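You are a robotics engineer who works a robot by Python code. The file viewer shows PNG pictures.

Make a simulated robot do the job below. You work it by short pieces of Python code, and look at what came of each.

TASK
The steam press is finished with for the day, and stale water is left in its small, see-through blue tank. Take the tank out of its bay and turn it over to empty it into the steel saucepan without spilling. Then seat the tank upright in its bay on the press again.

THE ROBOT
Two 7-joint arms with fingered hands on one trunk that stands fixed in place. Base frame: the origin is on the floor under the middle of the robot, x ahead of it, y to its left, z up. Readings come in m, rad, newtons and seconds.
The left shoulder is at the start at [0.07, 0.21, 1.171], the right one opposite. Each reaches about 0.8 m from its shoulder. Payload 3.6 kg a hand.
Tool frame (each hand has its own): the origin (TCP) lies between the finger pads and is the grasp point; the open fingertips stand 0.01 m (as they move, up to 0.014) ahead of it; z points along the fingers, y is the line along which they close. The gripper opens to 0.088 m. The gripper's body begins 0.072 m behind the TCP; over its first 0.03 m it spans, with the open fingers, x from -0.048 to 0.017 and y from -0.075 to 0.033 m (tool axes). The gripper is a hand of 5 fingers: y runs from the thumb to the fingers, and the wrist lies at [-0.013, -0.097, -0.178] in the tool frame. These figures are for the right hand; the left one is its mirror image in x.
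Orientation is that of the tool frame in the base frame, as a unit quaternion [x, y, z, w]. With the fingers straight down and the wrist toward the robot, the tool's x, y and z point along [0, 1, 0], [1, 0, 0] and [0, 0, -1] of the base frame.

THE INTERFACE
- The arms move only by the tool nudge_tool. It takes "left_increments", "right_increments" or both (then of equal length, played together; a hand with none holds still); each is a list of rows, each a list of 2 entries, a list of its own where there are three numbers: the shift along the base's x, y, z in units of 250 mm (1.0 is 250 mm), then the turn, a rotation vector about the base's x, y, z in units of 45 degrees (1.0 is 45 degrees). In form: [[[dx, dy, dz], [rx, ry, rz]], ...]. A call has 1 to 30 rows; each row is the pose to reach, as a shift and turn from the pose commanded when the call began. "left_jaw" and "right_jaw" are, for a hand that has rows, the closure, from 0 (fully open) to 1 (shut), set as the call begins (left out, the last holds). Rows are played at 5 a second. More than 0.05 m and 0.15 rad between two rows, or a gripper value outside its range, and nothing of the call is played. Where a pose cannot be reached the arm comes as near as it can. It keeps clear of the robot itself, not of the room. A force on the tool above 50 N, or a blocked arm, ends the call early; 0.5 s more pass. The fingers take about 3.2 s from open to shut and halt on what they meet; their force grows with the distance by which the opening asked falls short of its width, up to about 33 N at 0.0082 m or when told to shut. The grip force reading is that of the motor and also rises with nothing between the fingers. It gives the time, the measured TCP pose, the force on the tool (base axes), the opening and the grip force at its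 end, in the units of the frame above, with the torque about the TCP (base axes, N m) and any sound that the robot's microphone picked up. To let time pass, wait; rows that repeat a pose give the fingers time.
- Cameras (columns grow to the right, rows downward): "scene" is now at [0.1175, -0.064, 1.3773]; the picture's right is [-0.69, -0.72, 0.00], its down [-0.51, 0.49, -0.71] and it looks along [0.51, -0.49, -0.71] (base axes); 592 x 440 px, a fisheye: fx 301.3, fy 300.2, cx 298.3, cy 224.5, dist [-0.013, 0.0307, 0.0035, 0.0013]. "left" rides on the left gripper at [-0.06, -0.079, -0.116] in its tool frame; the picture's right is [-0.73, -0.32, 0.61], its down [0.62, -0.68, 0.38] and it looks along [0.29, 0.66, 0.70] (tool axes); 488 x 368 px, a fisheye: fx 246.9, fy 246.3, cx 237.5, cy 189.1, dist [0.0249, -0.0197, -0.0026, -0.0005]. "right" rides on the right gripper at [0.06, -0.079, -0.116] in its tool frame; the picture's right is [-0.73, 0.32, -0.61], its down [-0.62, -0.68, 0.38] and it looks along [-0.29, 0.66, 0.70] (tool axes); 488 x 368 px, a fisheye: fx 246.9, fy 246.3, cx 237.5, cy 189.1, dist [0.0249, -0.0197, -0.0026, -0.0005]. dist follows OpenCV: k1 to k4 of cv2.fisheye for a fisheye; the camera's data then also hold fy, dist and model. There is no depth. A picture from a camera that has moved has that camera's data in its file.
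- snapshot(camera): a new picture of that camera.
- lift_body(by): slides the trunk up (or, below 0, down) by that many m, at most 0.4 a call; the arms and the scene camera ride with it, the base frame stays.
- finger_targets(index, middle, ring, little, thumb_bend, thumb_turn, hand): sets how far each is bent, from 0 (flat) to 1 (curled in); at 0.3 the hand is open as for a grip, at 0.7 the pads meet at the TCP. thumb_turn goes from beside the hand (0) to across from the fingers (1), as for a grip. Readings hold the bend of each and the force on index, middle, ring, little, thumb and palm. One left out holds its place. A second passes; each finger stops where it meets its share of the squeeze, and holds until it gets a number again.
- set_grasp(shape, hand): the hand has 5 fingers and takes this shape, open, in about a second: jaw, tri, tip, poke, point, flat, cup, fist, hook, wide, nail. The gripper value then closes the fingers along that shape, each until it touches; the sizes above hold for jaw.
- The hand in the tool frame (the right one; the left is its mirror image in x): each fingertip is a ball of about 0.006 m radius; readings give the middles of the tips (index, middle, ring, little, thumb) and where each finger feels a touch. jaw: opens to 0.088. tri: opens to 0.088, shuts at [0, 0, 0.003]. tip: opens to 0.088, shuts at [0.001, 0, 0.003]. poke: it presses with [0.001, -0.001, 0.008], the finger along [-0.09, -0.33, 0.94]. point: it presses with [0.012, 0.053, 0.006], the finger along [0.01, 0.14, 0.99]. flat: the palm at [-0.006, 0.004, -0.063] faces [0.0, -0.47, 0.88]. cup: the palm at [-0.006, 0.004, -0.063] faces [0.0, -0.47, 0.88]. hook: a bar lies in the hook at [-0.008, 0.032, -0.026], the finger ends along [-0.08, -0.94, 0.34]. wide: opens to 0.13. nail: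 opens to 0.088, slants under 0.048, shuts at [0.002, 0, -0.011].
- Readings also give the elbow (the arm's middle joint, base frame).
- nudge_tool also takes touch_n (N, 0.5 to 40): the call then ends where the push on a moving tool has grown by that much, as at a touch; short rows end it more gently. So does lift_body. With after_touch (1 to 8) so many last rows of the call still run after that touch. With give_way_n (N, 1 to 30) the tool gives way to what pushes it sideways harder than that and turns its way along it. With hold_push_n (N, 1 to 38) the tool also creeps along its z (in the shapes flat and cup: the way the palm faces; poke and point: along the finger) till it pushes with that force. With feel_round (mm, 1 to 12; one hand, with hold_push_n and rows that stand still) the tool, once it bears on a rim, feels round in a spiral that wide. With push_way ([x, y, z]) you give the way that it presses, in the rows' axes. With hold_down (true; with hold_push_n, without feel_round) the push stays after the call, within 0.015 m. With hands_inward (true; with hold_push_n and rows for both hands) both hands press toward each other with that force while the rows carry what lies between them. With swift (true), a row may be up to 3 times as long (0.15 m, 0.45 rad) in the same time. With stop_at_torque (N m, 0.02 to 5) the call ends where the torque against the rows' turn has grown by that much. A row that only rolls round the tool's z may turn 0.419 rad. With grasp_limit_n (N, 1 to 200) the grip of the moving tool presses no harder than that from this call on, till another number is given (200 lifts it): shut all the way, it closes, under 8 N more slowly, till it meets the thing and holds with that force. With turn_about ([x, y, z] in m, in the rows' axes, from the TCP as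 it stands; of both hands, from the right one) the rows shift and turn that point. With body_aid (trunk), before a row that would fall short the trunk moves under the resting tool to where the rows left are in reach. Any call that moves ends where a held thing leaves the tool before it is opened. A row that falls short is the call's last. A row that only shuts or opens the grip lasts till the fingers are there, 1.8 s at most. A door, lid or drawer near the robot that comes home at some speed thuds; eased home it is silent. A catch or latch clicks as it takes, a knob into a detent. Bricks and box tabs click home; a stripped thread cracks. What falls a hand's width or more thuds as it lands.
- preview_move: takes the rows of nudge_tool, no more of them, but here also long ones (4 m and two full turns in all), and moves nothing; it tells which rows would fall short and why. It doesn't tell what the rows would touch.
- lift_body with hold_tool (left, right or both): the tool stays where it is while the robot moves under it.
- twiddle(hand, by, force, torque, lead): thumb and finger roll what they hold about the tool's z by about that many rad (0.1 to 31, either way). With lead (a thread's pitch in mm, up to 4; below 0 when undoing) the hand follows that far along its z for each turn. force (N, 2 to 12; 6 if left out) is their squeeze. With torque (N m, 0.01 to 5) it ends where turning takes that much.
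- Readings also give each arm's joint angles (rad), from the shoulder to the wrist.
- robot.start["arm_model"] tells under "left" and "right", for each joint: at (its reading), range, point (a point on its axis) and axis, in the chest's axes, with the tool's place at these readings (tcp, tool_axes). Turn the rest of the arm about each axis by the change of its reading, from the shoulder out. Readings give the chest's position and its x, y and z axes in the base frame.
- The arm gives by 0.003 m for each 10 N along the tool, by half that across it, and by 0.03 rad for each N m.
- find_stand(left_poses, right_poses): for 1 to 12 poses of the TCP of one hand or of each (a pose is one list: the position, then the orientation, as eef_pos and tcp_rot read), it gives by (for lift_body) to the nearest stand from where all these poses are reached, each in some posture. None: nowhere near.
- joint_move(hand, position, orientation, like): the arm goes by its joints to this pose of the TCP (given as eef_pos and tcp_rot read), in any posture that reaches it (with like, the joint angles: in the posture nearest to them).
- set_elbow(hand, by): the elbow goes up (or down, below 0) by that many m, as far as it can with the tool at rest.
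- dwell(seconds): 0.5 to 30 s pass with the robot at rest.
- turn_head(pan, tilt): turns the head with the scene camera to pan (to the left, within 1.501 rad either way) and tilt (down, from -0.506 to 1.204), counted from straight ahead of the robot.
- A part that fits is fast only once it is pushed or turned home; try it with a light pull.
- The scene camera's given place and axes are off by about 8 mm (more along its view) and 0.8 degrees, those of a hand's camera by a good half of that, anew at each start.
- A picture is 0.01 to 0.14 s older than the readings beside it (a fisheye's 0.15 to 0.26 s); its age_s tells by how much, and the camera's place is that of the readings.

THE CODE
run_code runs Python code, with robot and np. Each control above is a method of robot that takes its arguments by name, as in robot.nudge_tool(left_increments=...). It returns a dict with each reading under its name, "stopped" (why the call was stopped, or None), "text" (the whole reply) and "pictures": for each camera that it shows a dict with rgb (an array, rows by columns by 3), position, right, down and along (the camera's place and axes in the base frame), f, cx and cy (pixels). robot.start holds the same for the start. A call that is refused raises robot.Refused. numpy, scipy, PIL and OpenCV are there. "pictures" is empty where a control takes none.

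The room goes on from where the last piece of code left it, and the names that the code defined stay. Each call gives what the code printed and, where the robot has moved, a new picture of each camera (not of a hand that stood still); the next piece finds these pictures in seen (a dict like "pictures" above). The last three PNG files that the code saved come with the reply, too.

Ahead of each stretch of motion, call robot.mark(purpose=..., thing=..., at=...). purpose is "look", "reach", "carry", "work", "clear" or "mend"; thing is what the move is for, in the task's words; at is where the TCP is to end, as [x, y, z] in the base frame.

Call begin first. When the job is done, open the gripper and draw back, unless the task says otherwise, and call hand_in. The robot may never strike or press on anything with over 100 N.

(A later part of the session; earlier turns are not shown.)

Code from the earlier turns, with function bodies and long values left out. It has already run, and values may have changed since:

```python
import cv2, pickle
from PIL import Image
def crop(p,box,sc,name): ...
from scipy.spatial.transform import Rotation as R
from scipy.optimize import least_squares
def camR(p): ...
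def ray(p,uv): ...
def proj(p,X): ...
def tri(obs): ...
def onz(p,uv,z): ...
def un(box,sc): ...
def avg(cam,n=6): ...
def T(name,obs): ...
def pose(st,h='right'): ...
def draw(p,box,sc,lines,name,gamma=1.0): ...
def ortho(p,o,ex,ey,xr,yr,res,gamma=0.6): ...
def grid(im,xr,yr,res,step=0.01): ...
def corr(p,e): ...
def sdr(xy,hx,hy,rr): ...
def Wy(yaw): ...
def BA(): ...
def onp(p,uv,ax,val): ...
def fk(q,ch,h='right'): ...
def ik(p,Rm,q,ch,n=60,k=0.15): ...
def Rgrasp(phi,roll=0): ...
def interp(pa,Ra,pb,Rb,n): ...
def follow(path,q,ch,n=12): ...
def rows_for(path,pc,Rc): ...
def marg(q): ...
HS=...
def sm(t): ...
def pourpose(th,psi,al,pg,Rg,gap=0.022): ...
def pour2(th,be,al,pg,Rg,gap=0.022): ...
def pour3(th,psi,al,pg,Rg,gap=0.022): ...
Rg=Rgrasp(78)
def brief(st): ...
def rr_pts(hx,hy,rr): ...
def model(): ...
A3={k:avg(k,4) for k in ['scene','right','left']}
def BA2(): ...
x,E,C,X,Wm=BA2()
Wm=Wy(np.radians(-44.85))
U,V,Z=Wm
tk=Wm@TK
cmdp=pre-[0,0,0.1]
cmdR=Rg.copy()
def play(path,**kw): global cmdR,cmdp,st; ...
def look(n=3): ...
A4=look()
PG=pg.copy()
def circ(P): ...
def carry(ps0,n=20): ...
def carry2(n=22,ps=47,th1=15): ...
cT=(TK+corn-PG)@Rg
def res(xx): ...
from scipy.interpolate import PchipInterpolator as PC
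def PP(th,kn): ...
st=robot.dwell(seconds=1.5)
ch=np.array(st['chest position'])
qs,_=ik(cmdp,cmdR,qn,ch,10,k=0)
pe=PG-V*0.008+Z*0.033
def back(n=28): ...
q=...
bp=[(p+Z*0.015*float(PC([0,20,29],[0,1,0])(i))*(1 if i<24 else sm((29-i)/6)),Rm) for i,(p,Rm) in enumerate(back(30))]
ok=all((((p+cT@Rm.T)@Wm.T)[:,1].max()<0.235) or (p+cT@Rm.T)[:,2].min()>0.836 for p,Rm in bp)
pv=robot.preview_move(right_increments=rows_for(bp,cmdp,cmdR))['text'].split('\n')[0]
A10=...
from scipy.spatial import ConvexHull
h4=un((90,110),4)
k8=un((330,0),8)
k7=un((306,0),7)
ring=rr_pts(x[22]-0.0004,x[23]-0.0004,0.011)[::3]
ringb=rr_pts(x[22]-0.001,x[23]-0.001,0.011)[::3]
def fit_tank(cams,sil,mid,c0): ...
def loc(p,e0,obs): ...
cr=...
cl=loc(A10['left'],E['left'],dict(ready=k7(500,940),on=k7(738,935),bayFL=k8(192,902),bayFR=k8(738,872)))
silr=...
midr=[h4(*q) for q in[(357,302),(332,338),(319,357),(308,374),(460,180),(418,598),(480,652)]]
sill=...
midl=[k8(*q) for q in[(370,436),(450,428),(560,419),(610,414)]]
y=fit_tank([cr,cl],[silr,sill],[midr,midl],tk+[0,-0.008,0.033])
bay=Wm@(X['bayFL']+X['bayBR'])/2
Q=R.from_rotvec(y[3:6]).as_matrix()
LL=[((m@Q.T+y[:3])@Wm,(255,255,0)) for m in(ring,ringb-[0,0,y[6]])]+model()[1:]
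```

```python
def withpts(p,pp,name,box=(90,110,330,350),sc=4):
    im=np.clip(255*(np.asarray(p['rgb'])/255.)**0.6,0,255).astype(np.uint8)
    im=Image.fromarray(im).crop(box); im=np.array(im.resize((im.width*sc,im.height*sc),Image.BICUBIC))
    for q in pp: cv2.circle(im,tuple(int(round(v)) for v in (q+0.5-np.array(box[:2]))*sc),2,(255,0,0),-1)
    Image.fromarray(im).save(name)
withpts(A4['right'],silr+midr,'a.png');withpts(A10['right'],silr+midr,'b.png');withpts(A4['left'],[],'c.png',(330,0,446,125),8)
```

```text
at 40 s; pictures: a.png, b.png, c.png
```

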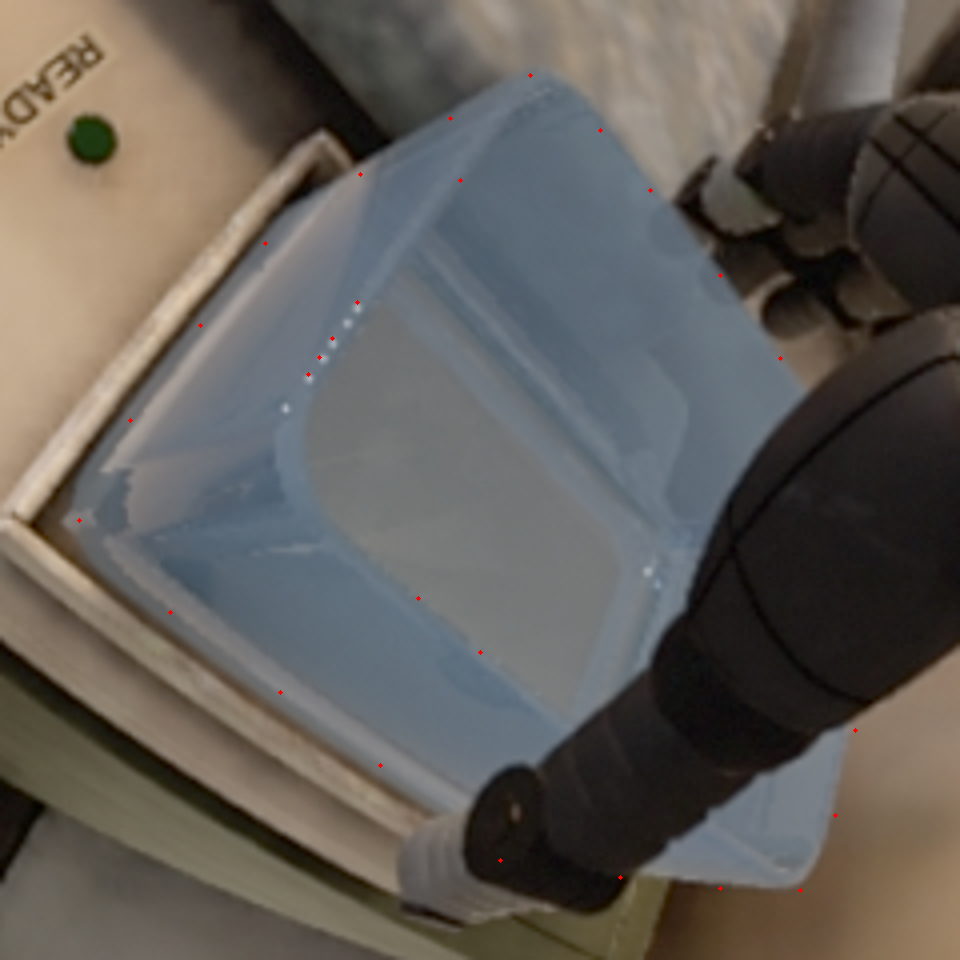

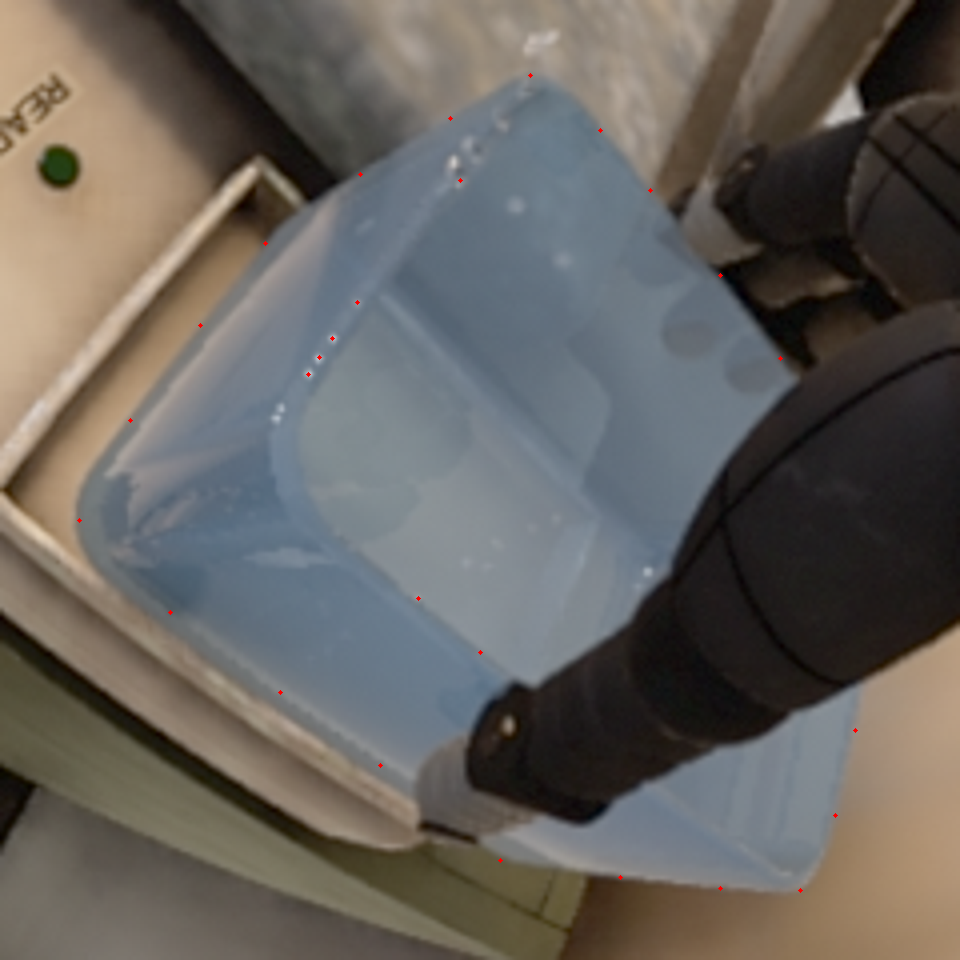

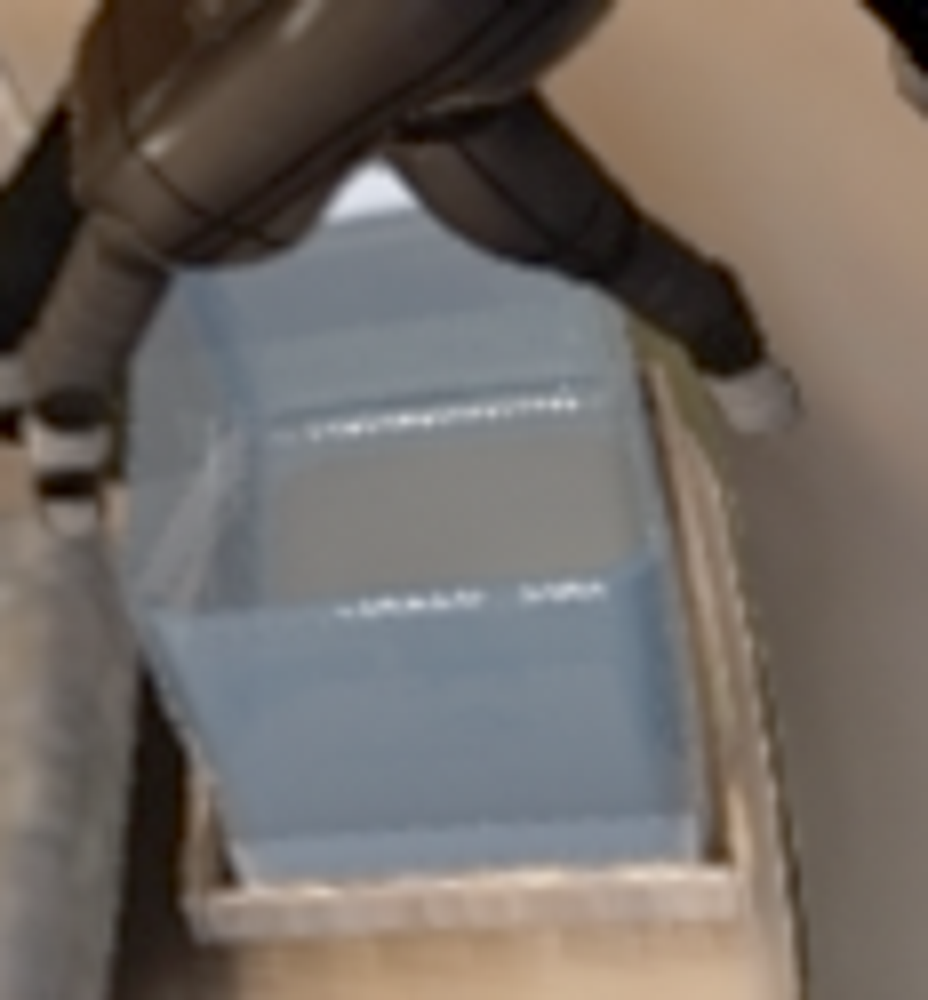

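```python
way=[(0.310,0.887),(0.3135,0.881),(0.3146,0.876),(0.3146,0.872),(0.3146,0.868),(0.3146,0.865),(0.3146,0.8625),(0.3146,0.8605),(0.3146,0.859),(0.3146,0.8578),(0.3146,0.8566)]
path=[(Wm.T@np.array([0.7133,v,z]),Rg) for v,z in way]
robot.mark(purpose="carry",thing="blue tank, seated in its bay",at=list(map(float,path[-3][0])))
play(path,touch_n=3)
A11=look()
withpts(A11['right'],[],'a.png');withpts(A11['left'],[],'b.png',(330,0,446,125),8)
```

```text
stopped stopped in row 11 (right hand): the force on the tool changed by as much as was asked; the commanded pose now lies on the row's line, as far along as the tool got t 43.0 uvz [0.7137 0.3143 0.8619] q [1.278, 0.463, -0.796, 0.702, 1.208, -1.138, -0.827] elbow [0.4785 0.0113 1.0092] chest [0.0051, -0.0014, 1.0714]
F [0.0, 0.0, 2.0] M [0.06, -0.02, 0.0] w 0.0842 grip 19.5 ff [9.9, 8.5, 4.1, 0.0, 21.3, 0.0] left [0.5838, -0.0528, 0.9631]
   right_bend: [0.28, 0.31, 0.32, 0.37, 0.34, 0.97]
   right_fingertips: [[0.0046, 0.053, 0.0009], [-0.0093, 0.0477, 0.0041], [-0.0235, 0.0475, 0.0012], [-0.0354, 0.0433, -0.0145], [0.0, -0.048, 0.002]]
   right_touch: [[0.0058, 0.0449, -0.0148], [-0.0084, 0.045, 0.0039], [-0.0224, 0.0431, 0.0006], -, [0.0007, -0.0403, -0.0136]]
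   right joints allow a turn about the tool's z of: [1.571, -0.175]
   stopped in row 11 (right hand): the force on the tool changed by as much as was asked; the commanded pose now lies on the row's line, as far along as the tool got
at 43 s; pictures: scene, right, c.png, a.png, b.png
```

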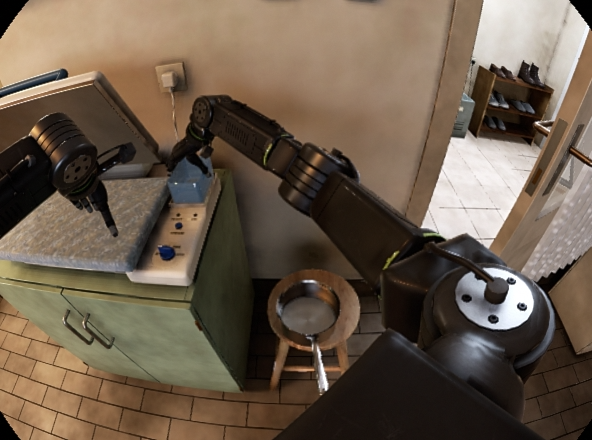

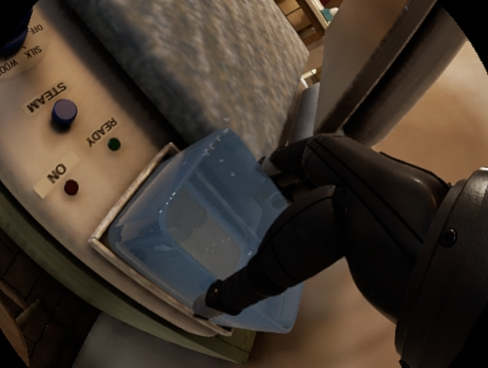

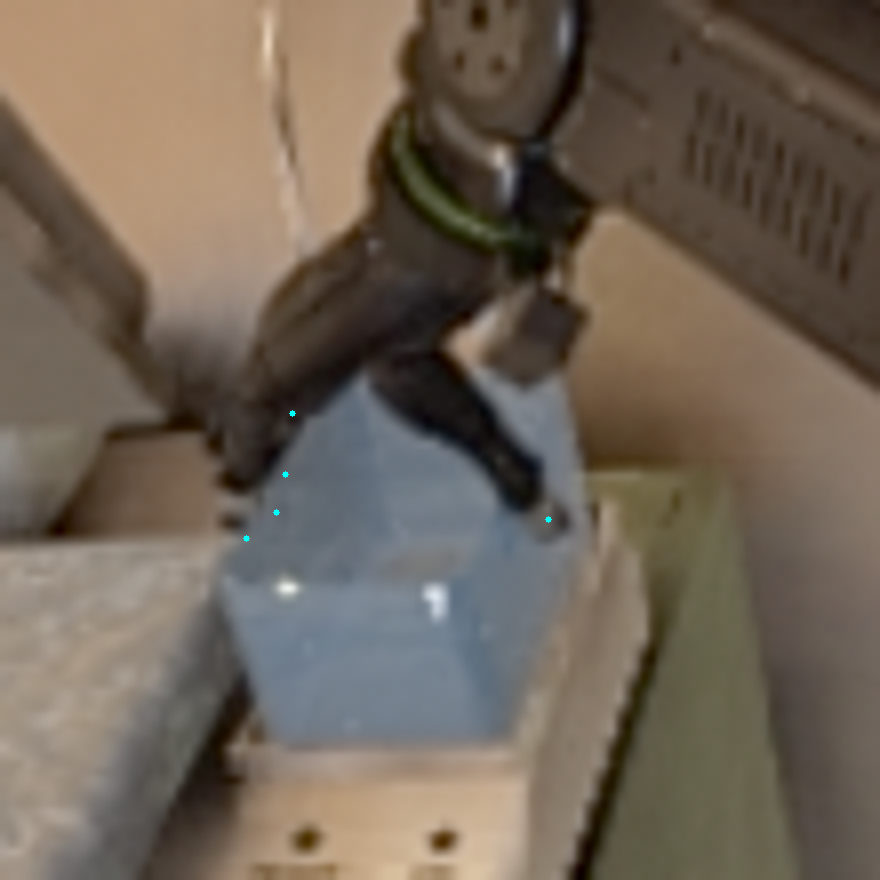

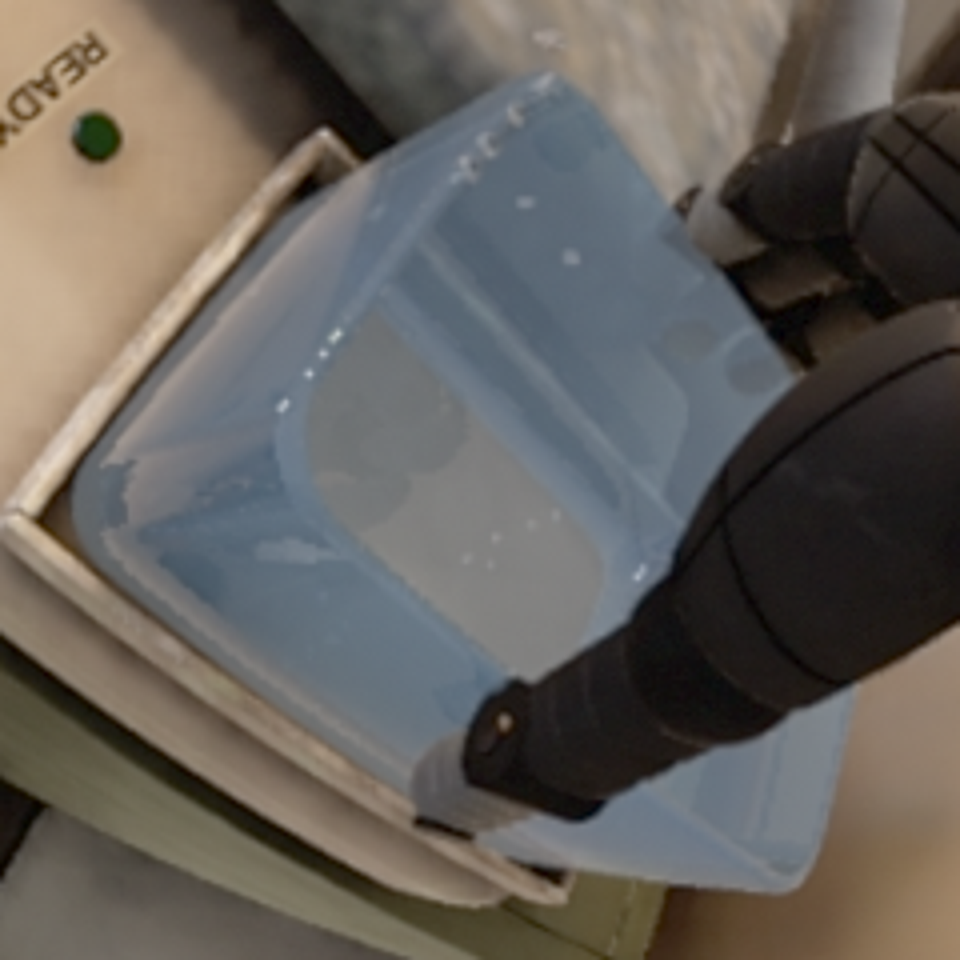

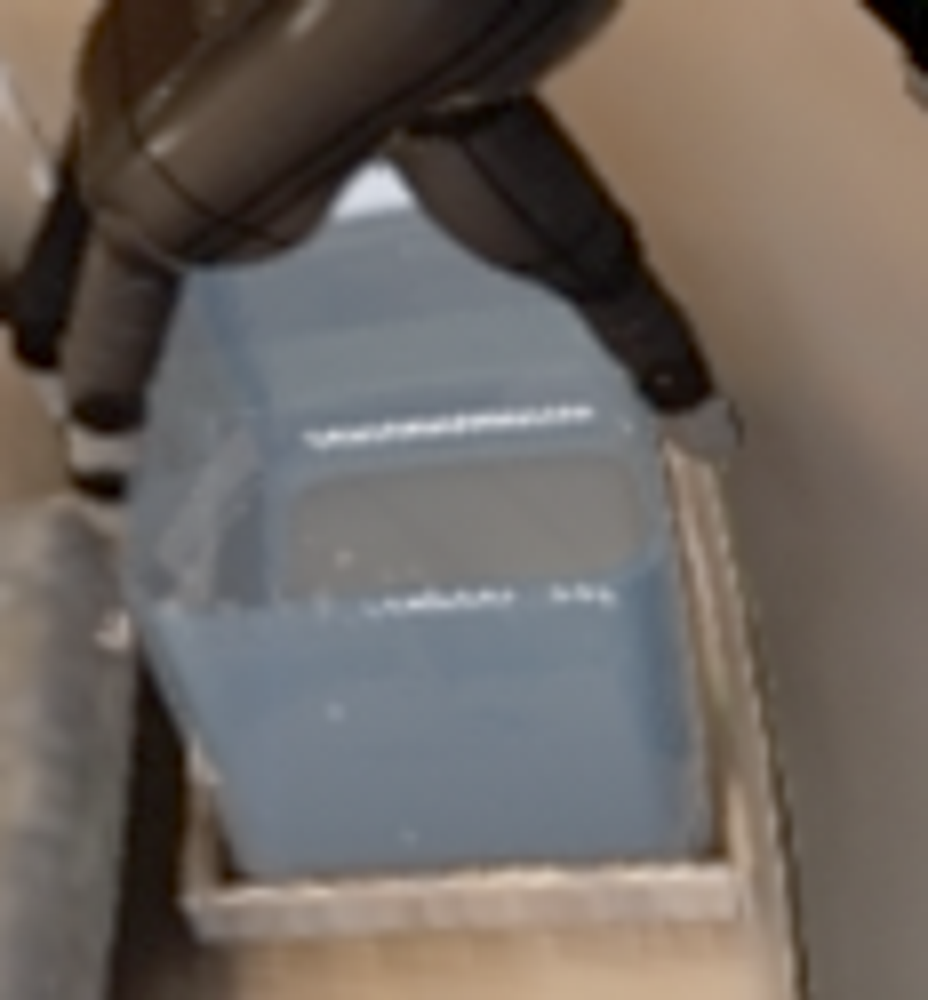

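```python
way=[(0.714,0.314,0.872),(0.713,0.3115,0.885),(0.712,0.306,0.898),(0.709,0.294,0.915),(0.700,0.270,0.938),(0.685,0.238,0.960),(0.665,0.203,0.979),(0.645,0.172,0.992),(0.632,0.152,0.999),(0.627,0.145,1.0)]
path=[(Wm.T@np.array(w),Rg) for w in way]
robot.mark(purpose="clear",thing="blue tank",at=list(map(float,path[-1][0])))
cmdR=Rg.copy();cmdp=Wm.T@np.array([0.7133,0.3146,0.8605])
play([(cmdp,Rg)]*2,right_jaw=0.18)
if st['stopped'] is None and st['right_width']>0.10 and max(st['right_finger forces'])<1:
    play(path)
A12={k:avg(k,4) for k in ['scene','right','left']}
def side(ps,box,sc,name):
    Image.fromarray(np.hstack([cv2.resize(np.clip(255*(p['rgb']/255.)**0.7,0,255).astype(np.uint8)[box[1]:box[3],box[0]:box[2]],None,fx=sc,fy=sc,interpolation=cv2.INTER_CUBIC) for p in ps])).save(name)
side([A3['left'],A12['left']],(325,5,450,260),4,'a.png')
side([A3['scene'],A12['scene']],(150,140,380,410),3,'b.png')
```

```text
stopped None t 44.5 uvz [0.7126 0.3134 0.862 ] q [1.276, 0.464, -0.798, 0.703, 1.208, -1.138, -0.826] elbow [0.4768 0.0111 1.0072] chest [0.0054, -0.0014, 1.0714]
F [0.2, 0.4, -0.2] M [0.01, -0.01, 0.01] w 0.1071 grip 0.0 ff [0.0, 0.0, 0.1, 0.0, 0.1, 0.1] left [0.5839, -0.0527, 0.9632]
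   right_mean force: [0.12, 0.21, 0.83]
   right_bend: [0.24, 0.24, 0.23, 0.16, 0.0, 1.0]
   right_fingertips: [[0.0048, 0.0585, -0.0033], [-0.0095, 0.0594, -0.0024], [-0.0233, 0.0586, -0.0044], [-0.0357, 0.0554, -0.0221], [-0.0005, -0.0604, -0.0045]]
   right joints allow a turn about the tool's z of: [1.571, -0.175]
stopped None t 47.6 uvz [0.6267 0.1451 1.0007] q [1.482, 1.206, -1.11, 1.689, 1.609, -1.276, -0.379] elbow [ 0.4887 -0.2012  1.0704] chest [0.0024, -0.0015, 1.0704]
F [-0.3, 0.1, 0.6] M [0.04, -0.01, -0.02] w 0.1071 grip 0.0 ff [0.1, 0.0, 0.0, 0.1, 0.0, 0.1] left [0.5839, -0.0528, 0.9632]
   right_bend: [0.24, 0.24, 0.23, 0.17, 0.0, 1.0]
   right_fingertips: [[0.0047, 0.0583, -0.0025], [-0.009, 0.0604, -0.0015], [-0.0234, 0.0588, -0.0053], [-0.0357, 0.0554, -0.0221], [-0.0008, -0.0594, -0.0044]]
   right joints allow a turn about the tool's z of: [1.047, -0.698]
at 48 s; pictures: scene, right, a.png, b.png
```

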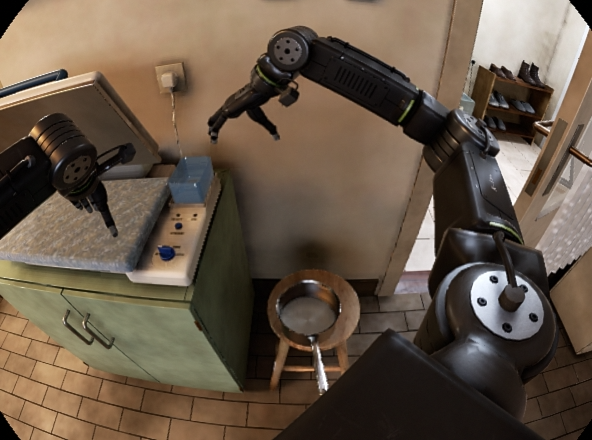

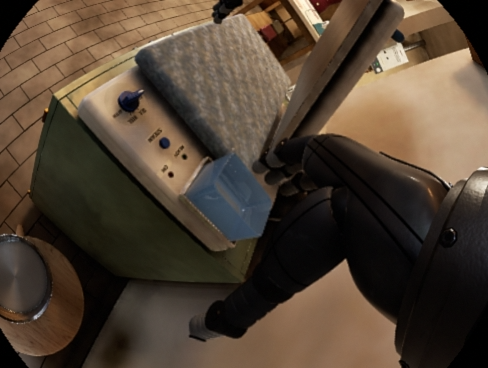

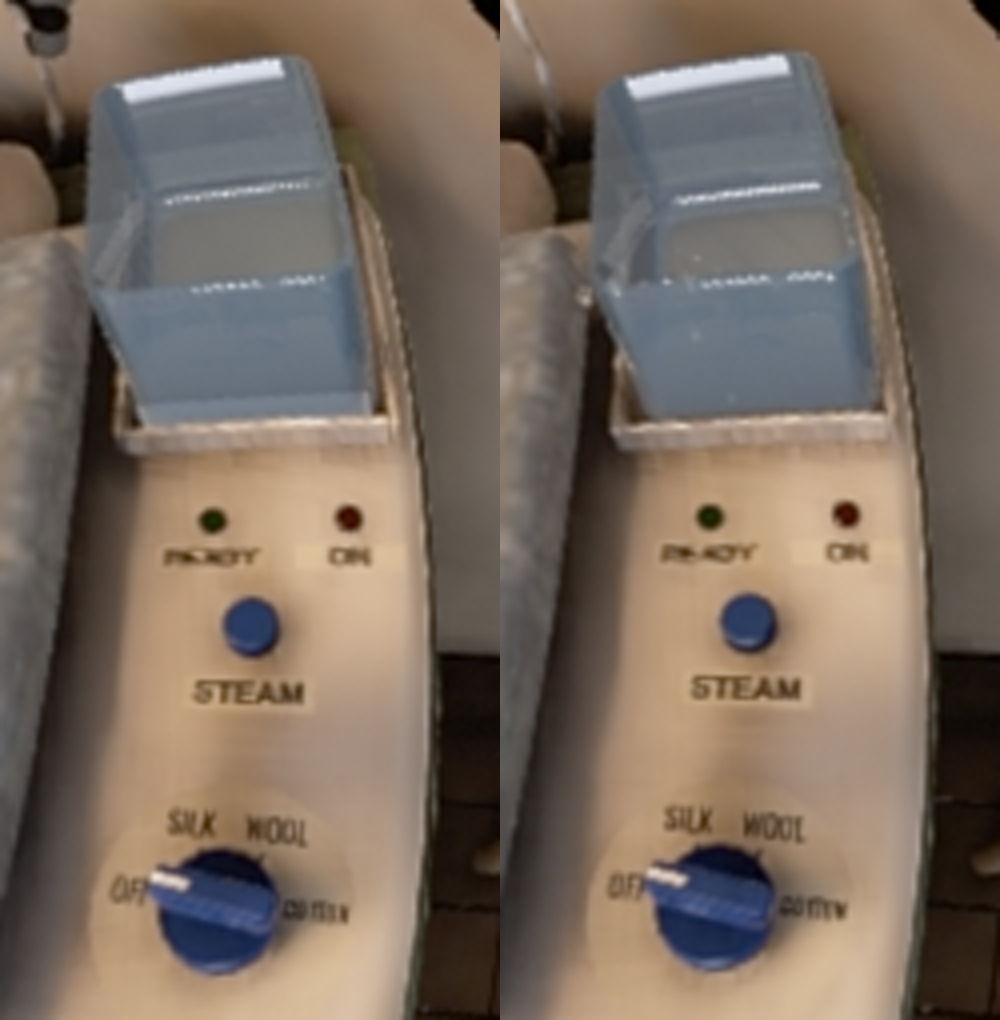

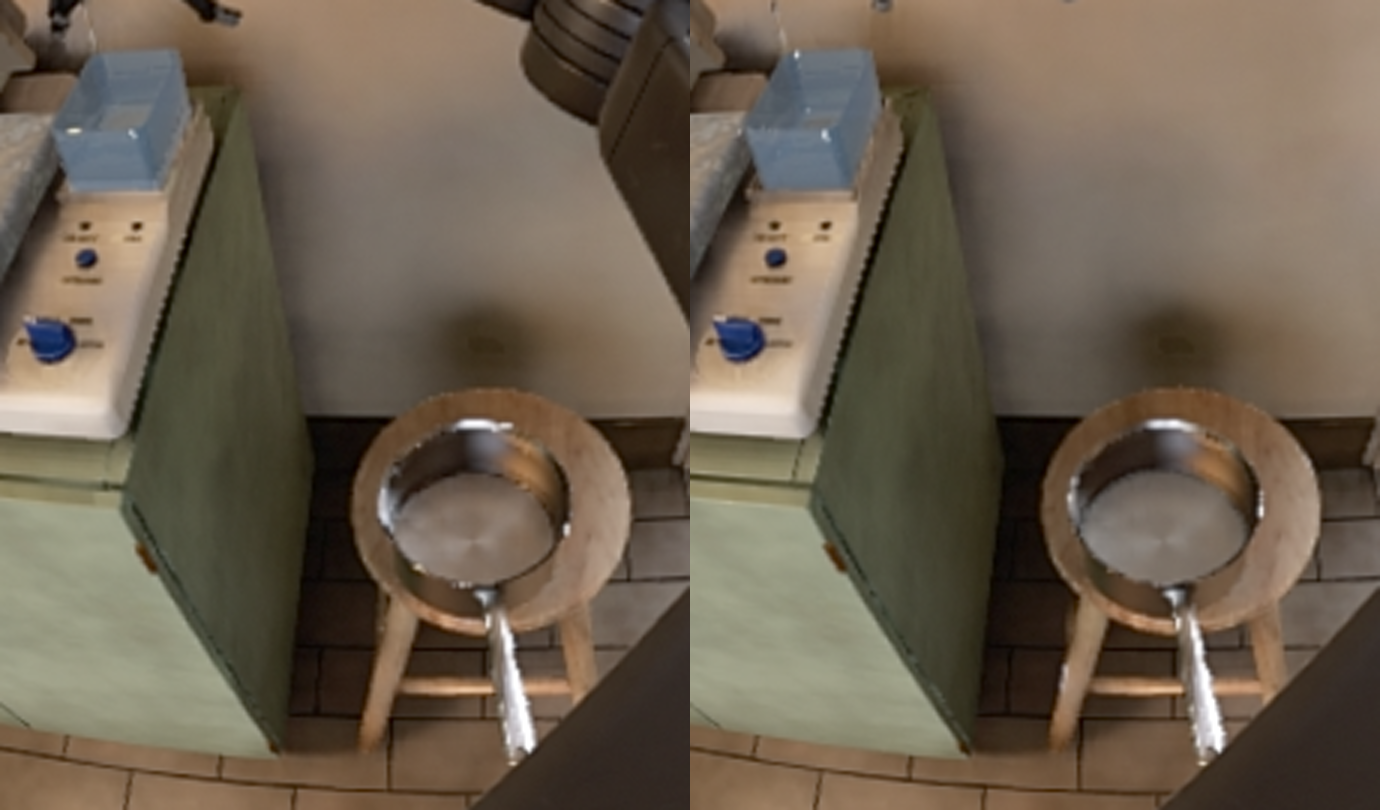

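Request:
hand_in()

```text
Handed in.
```

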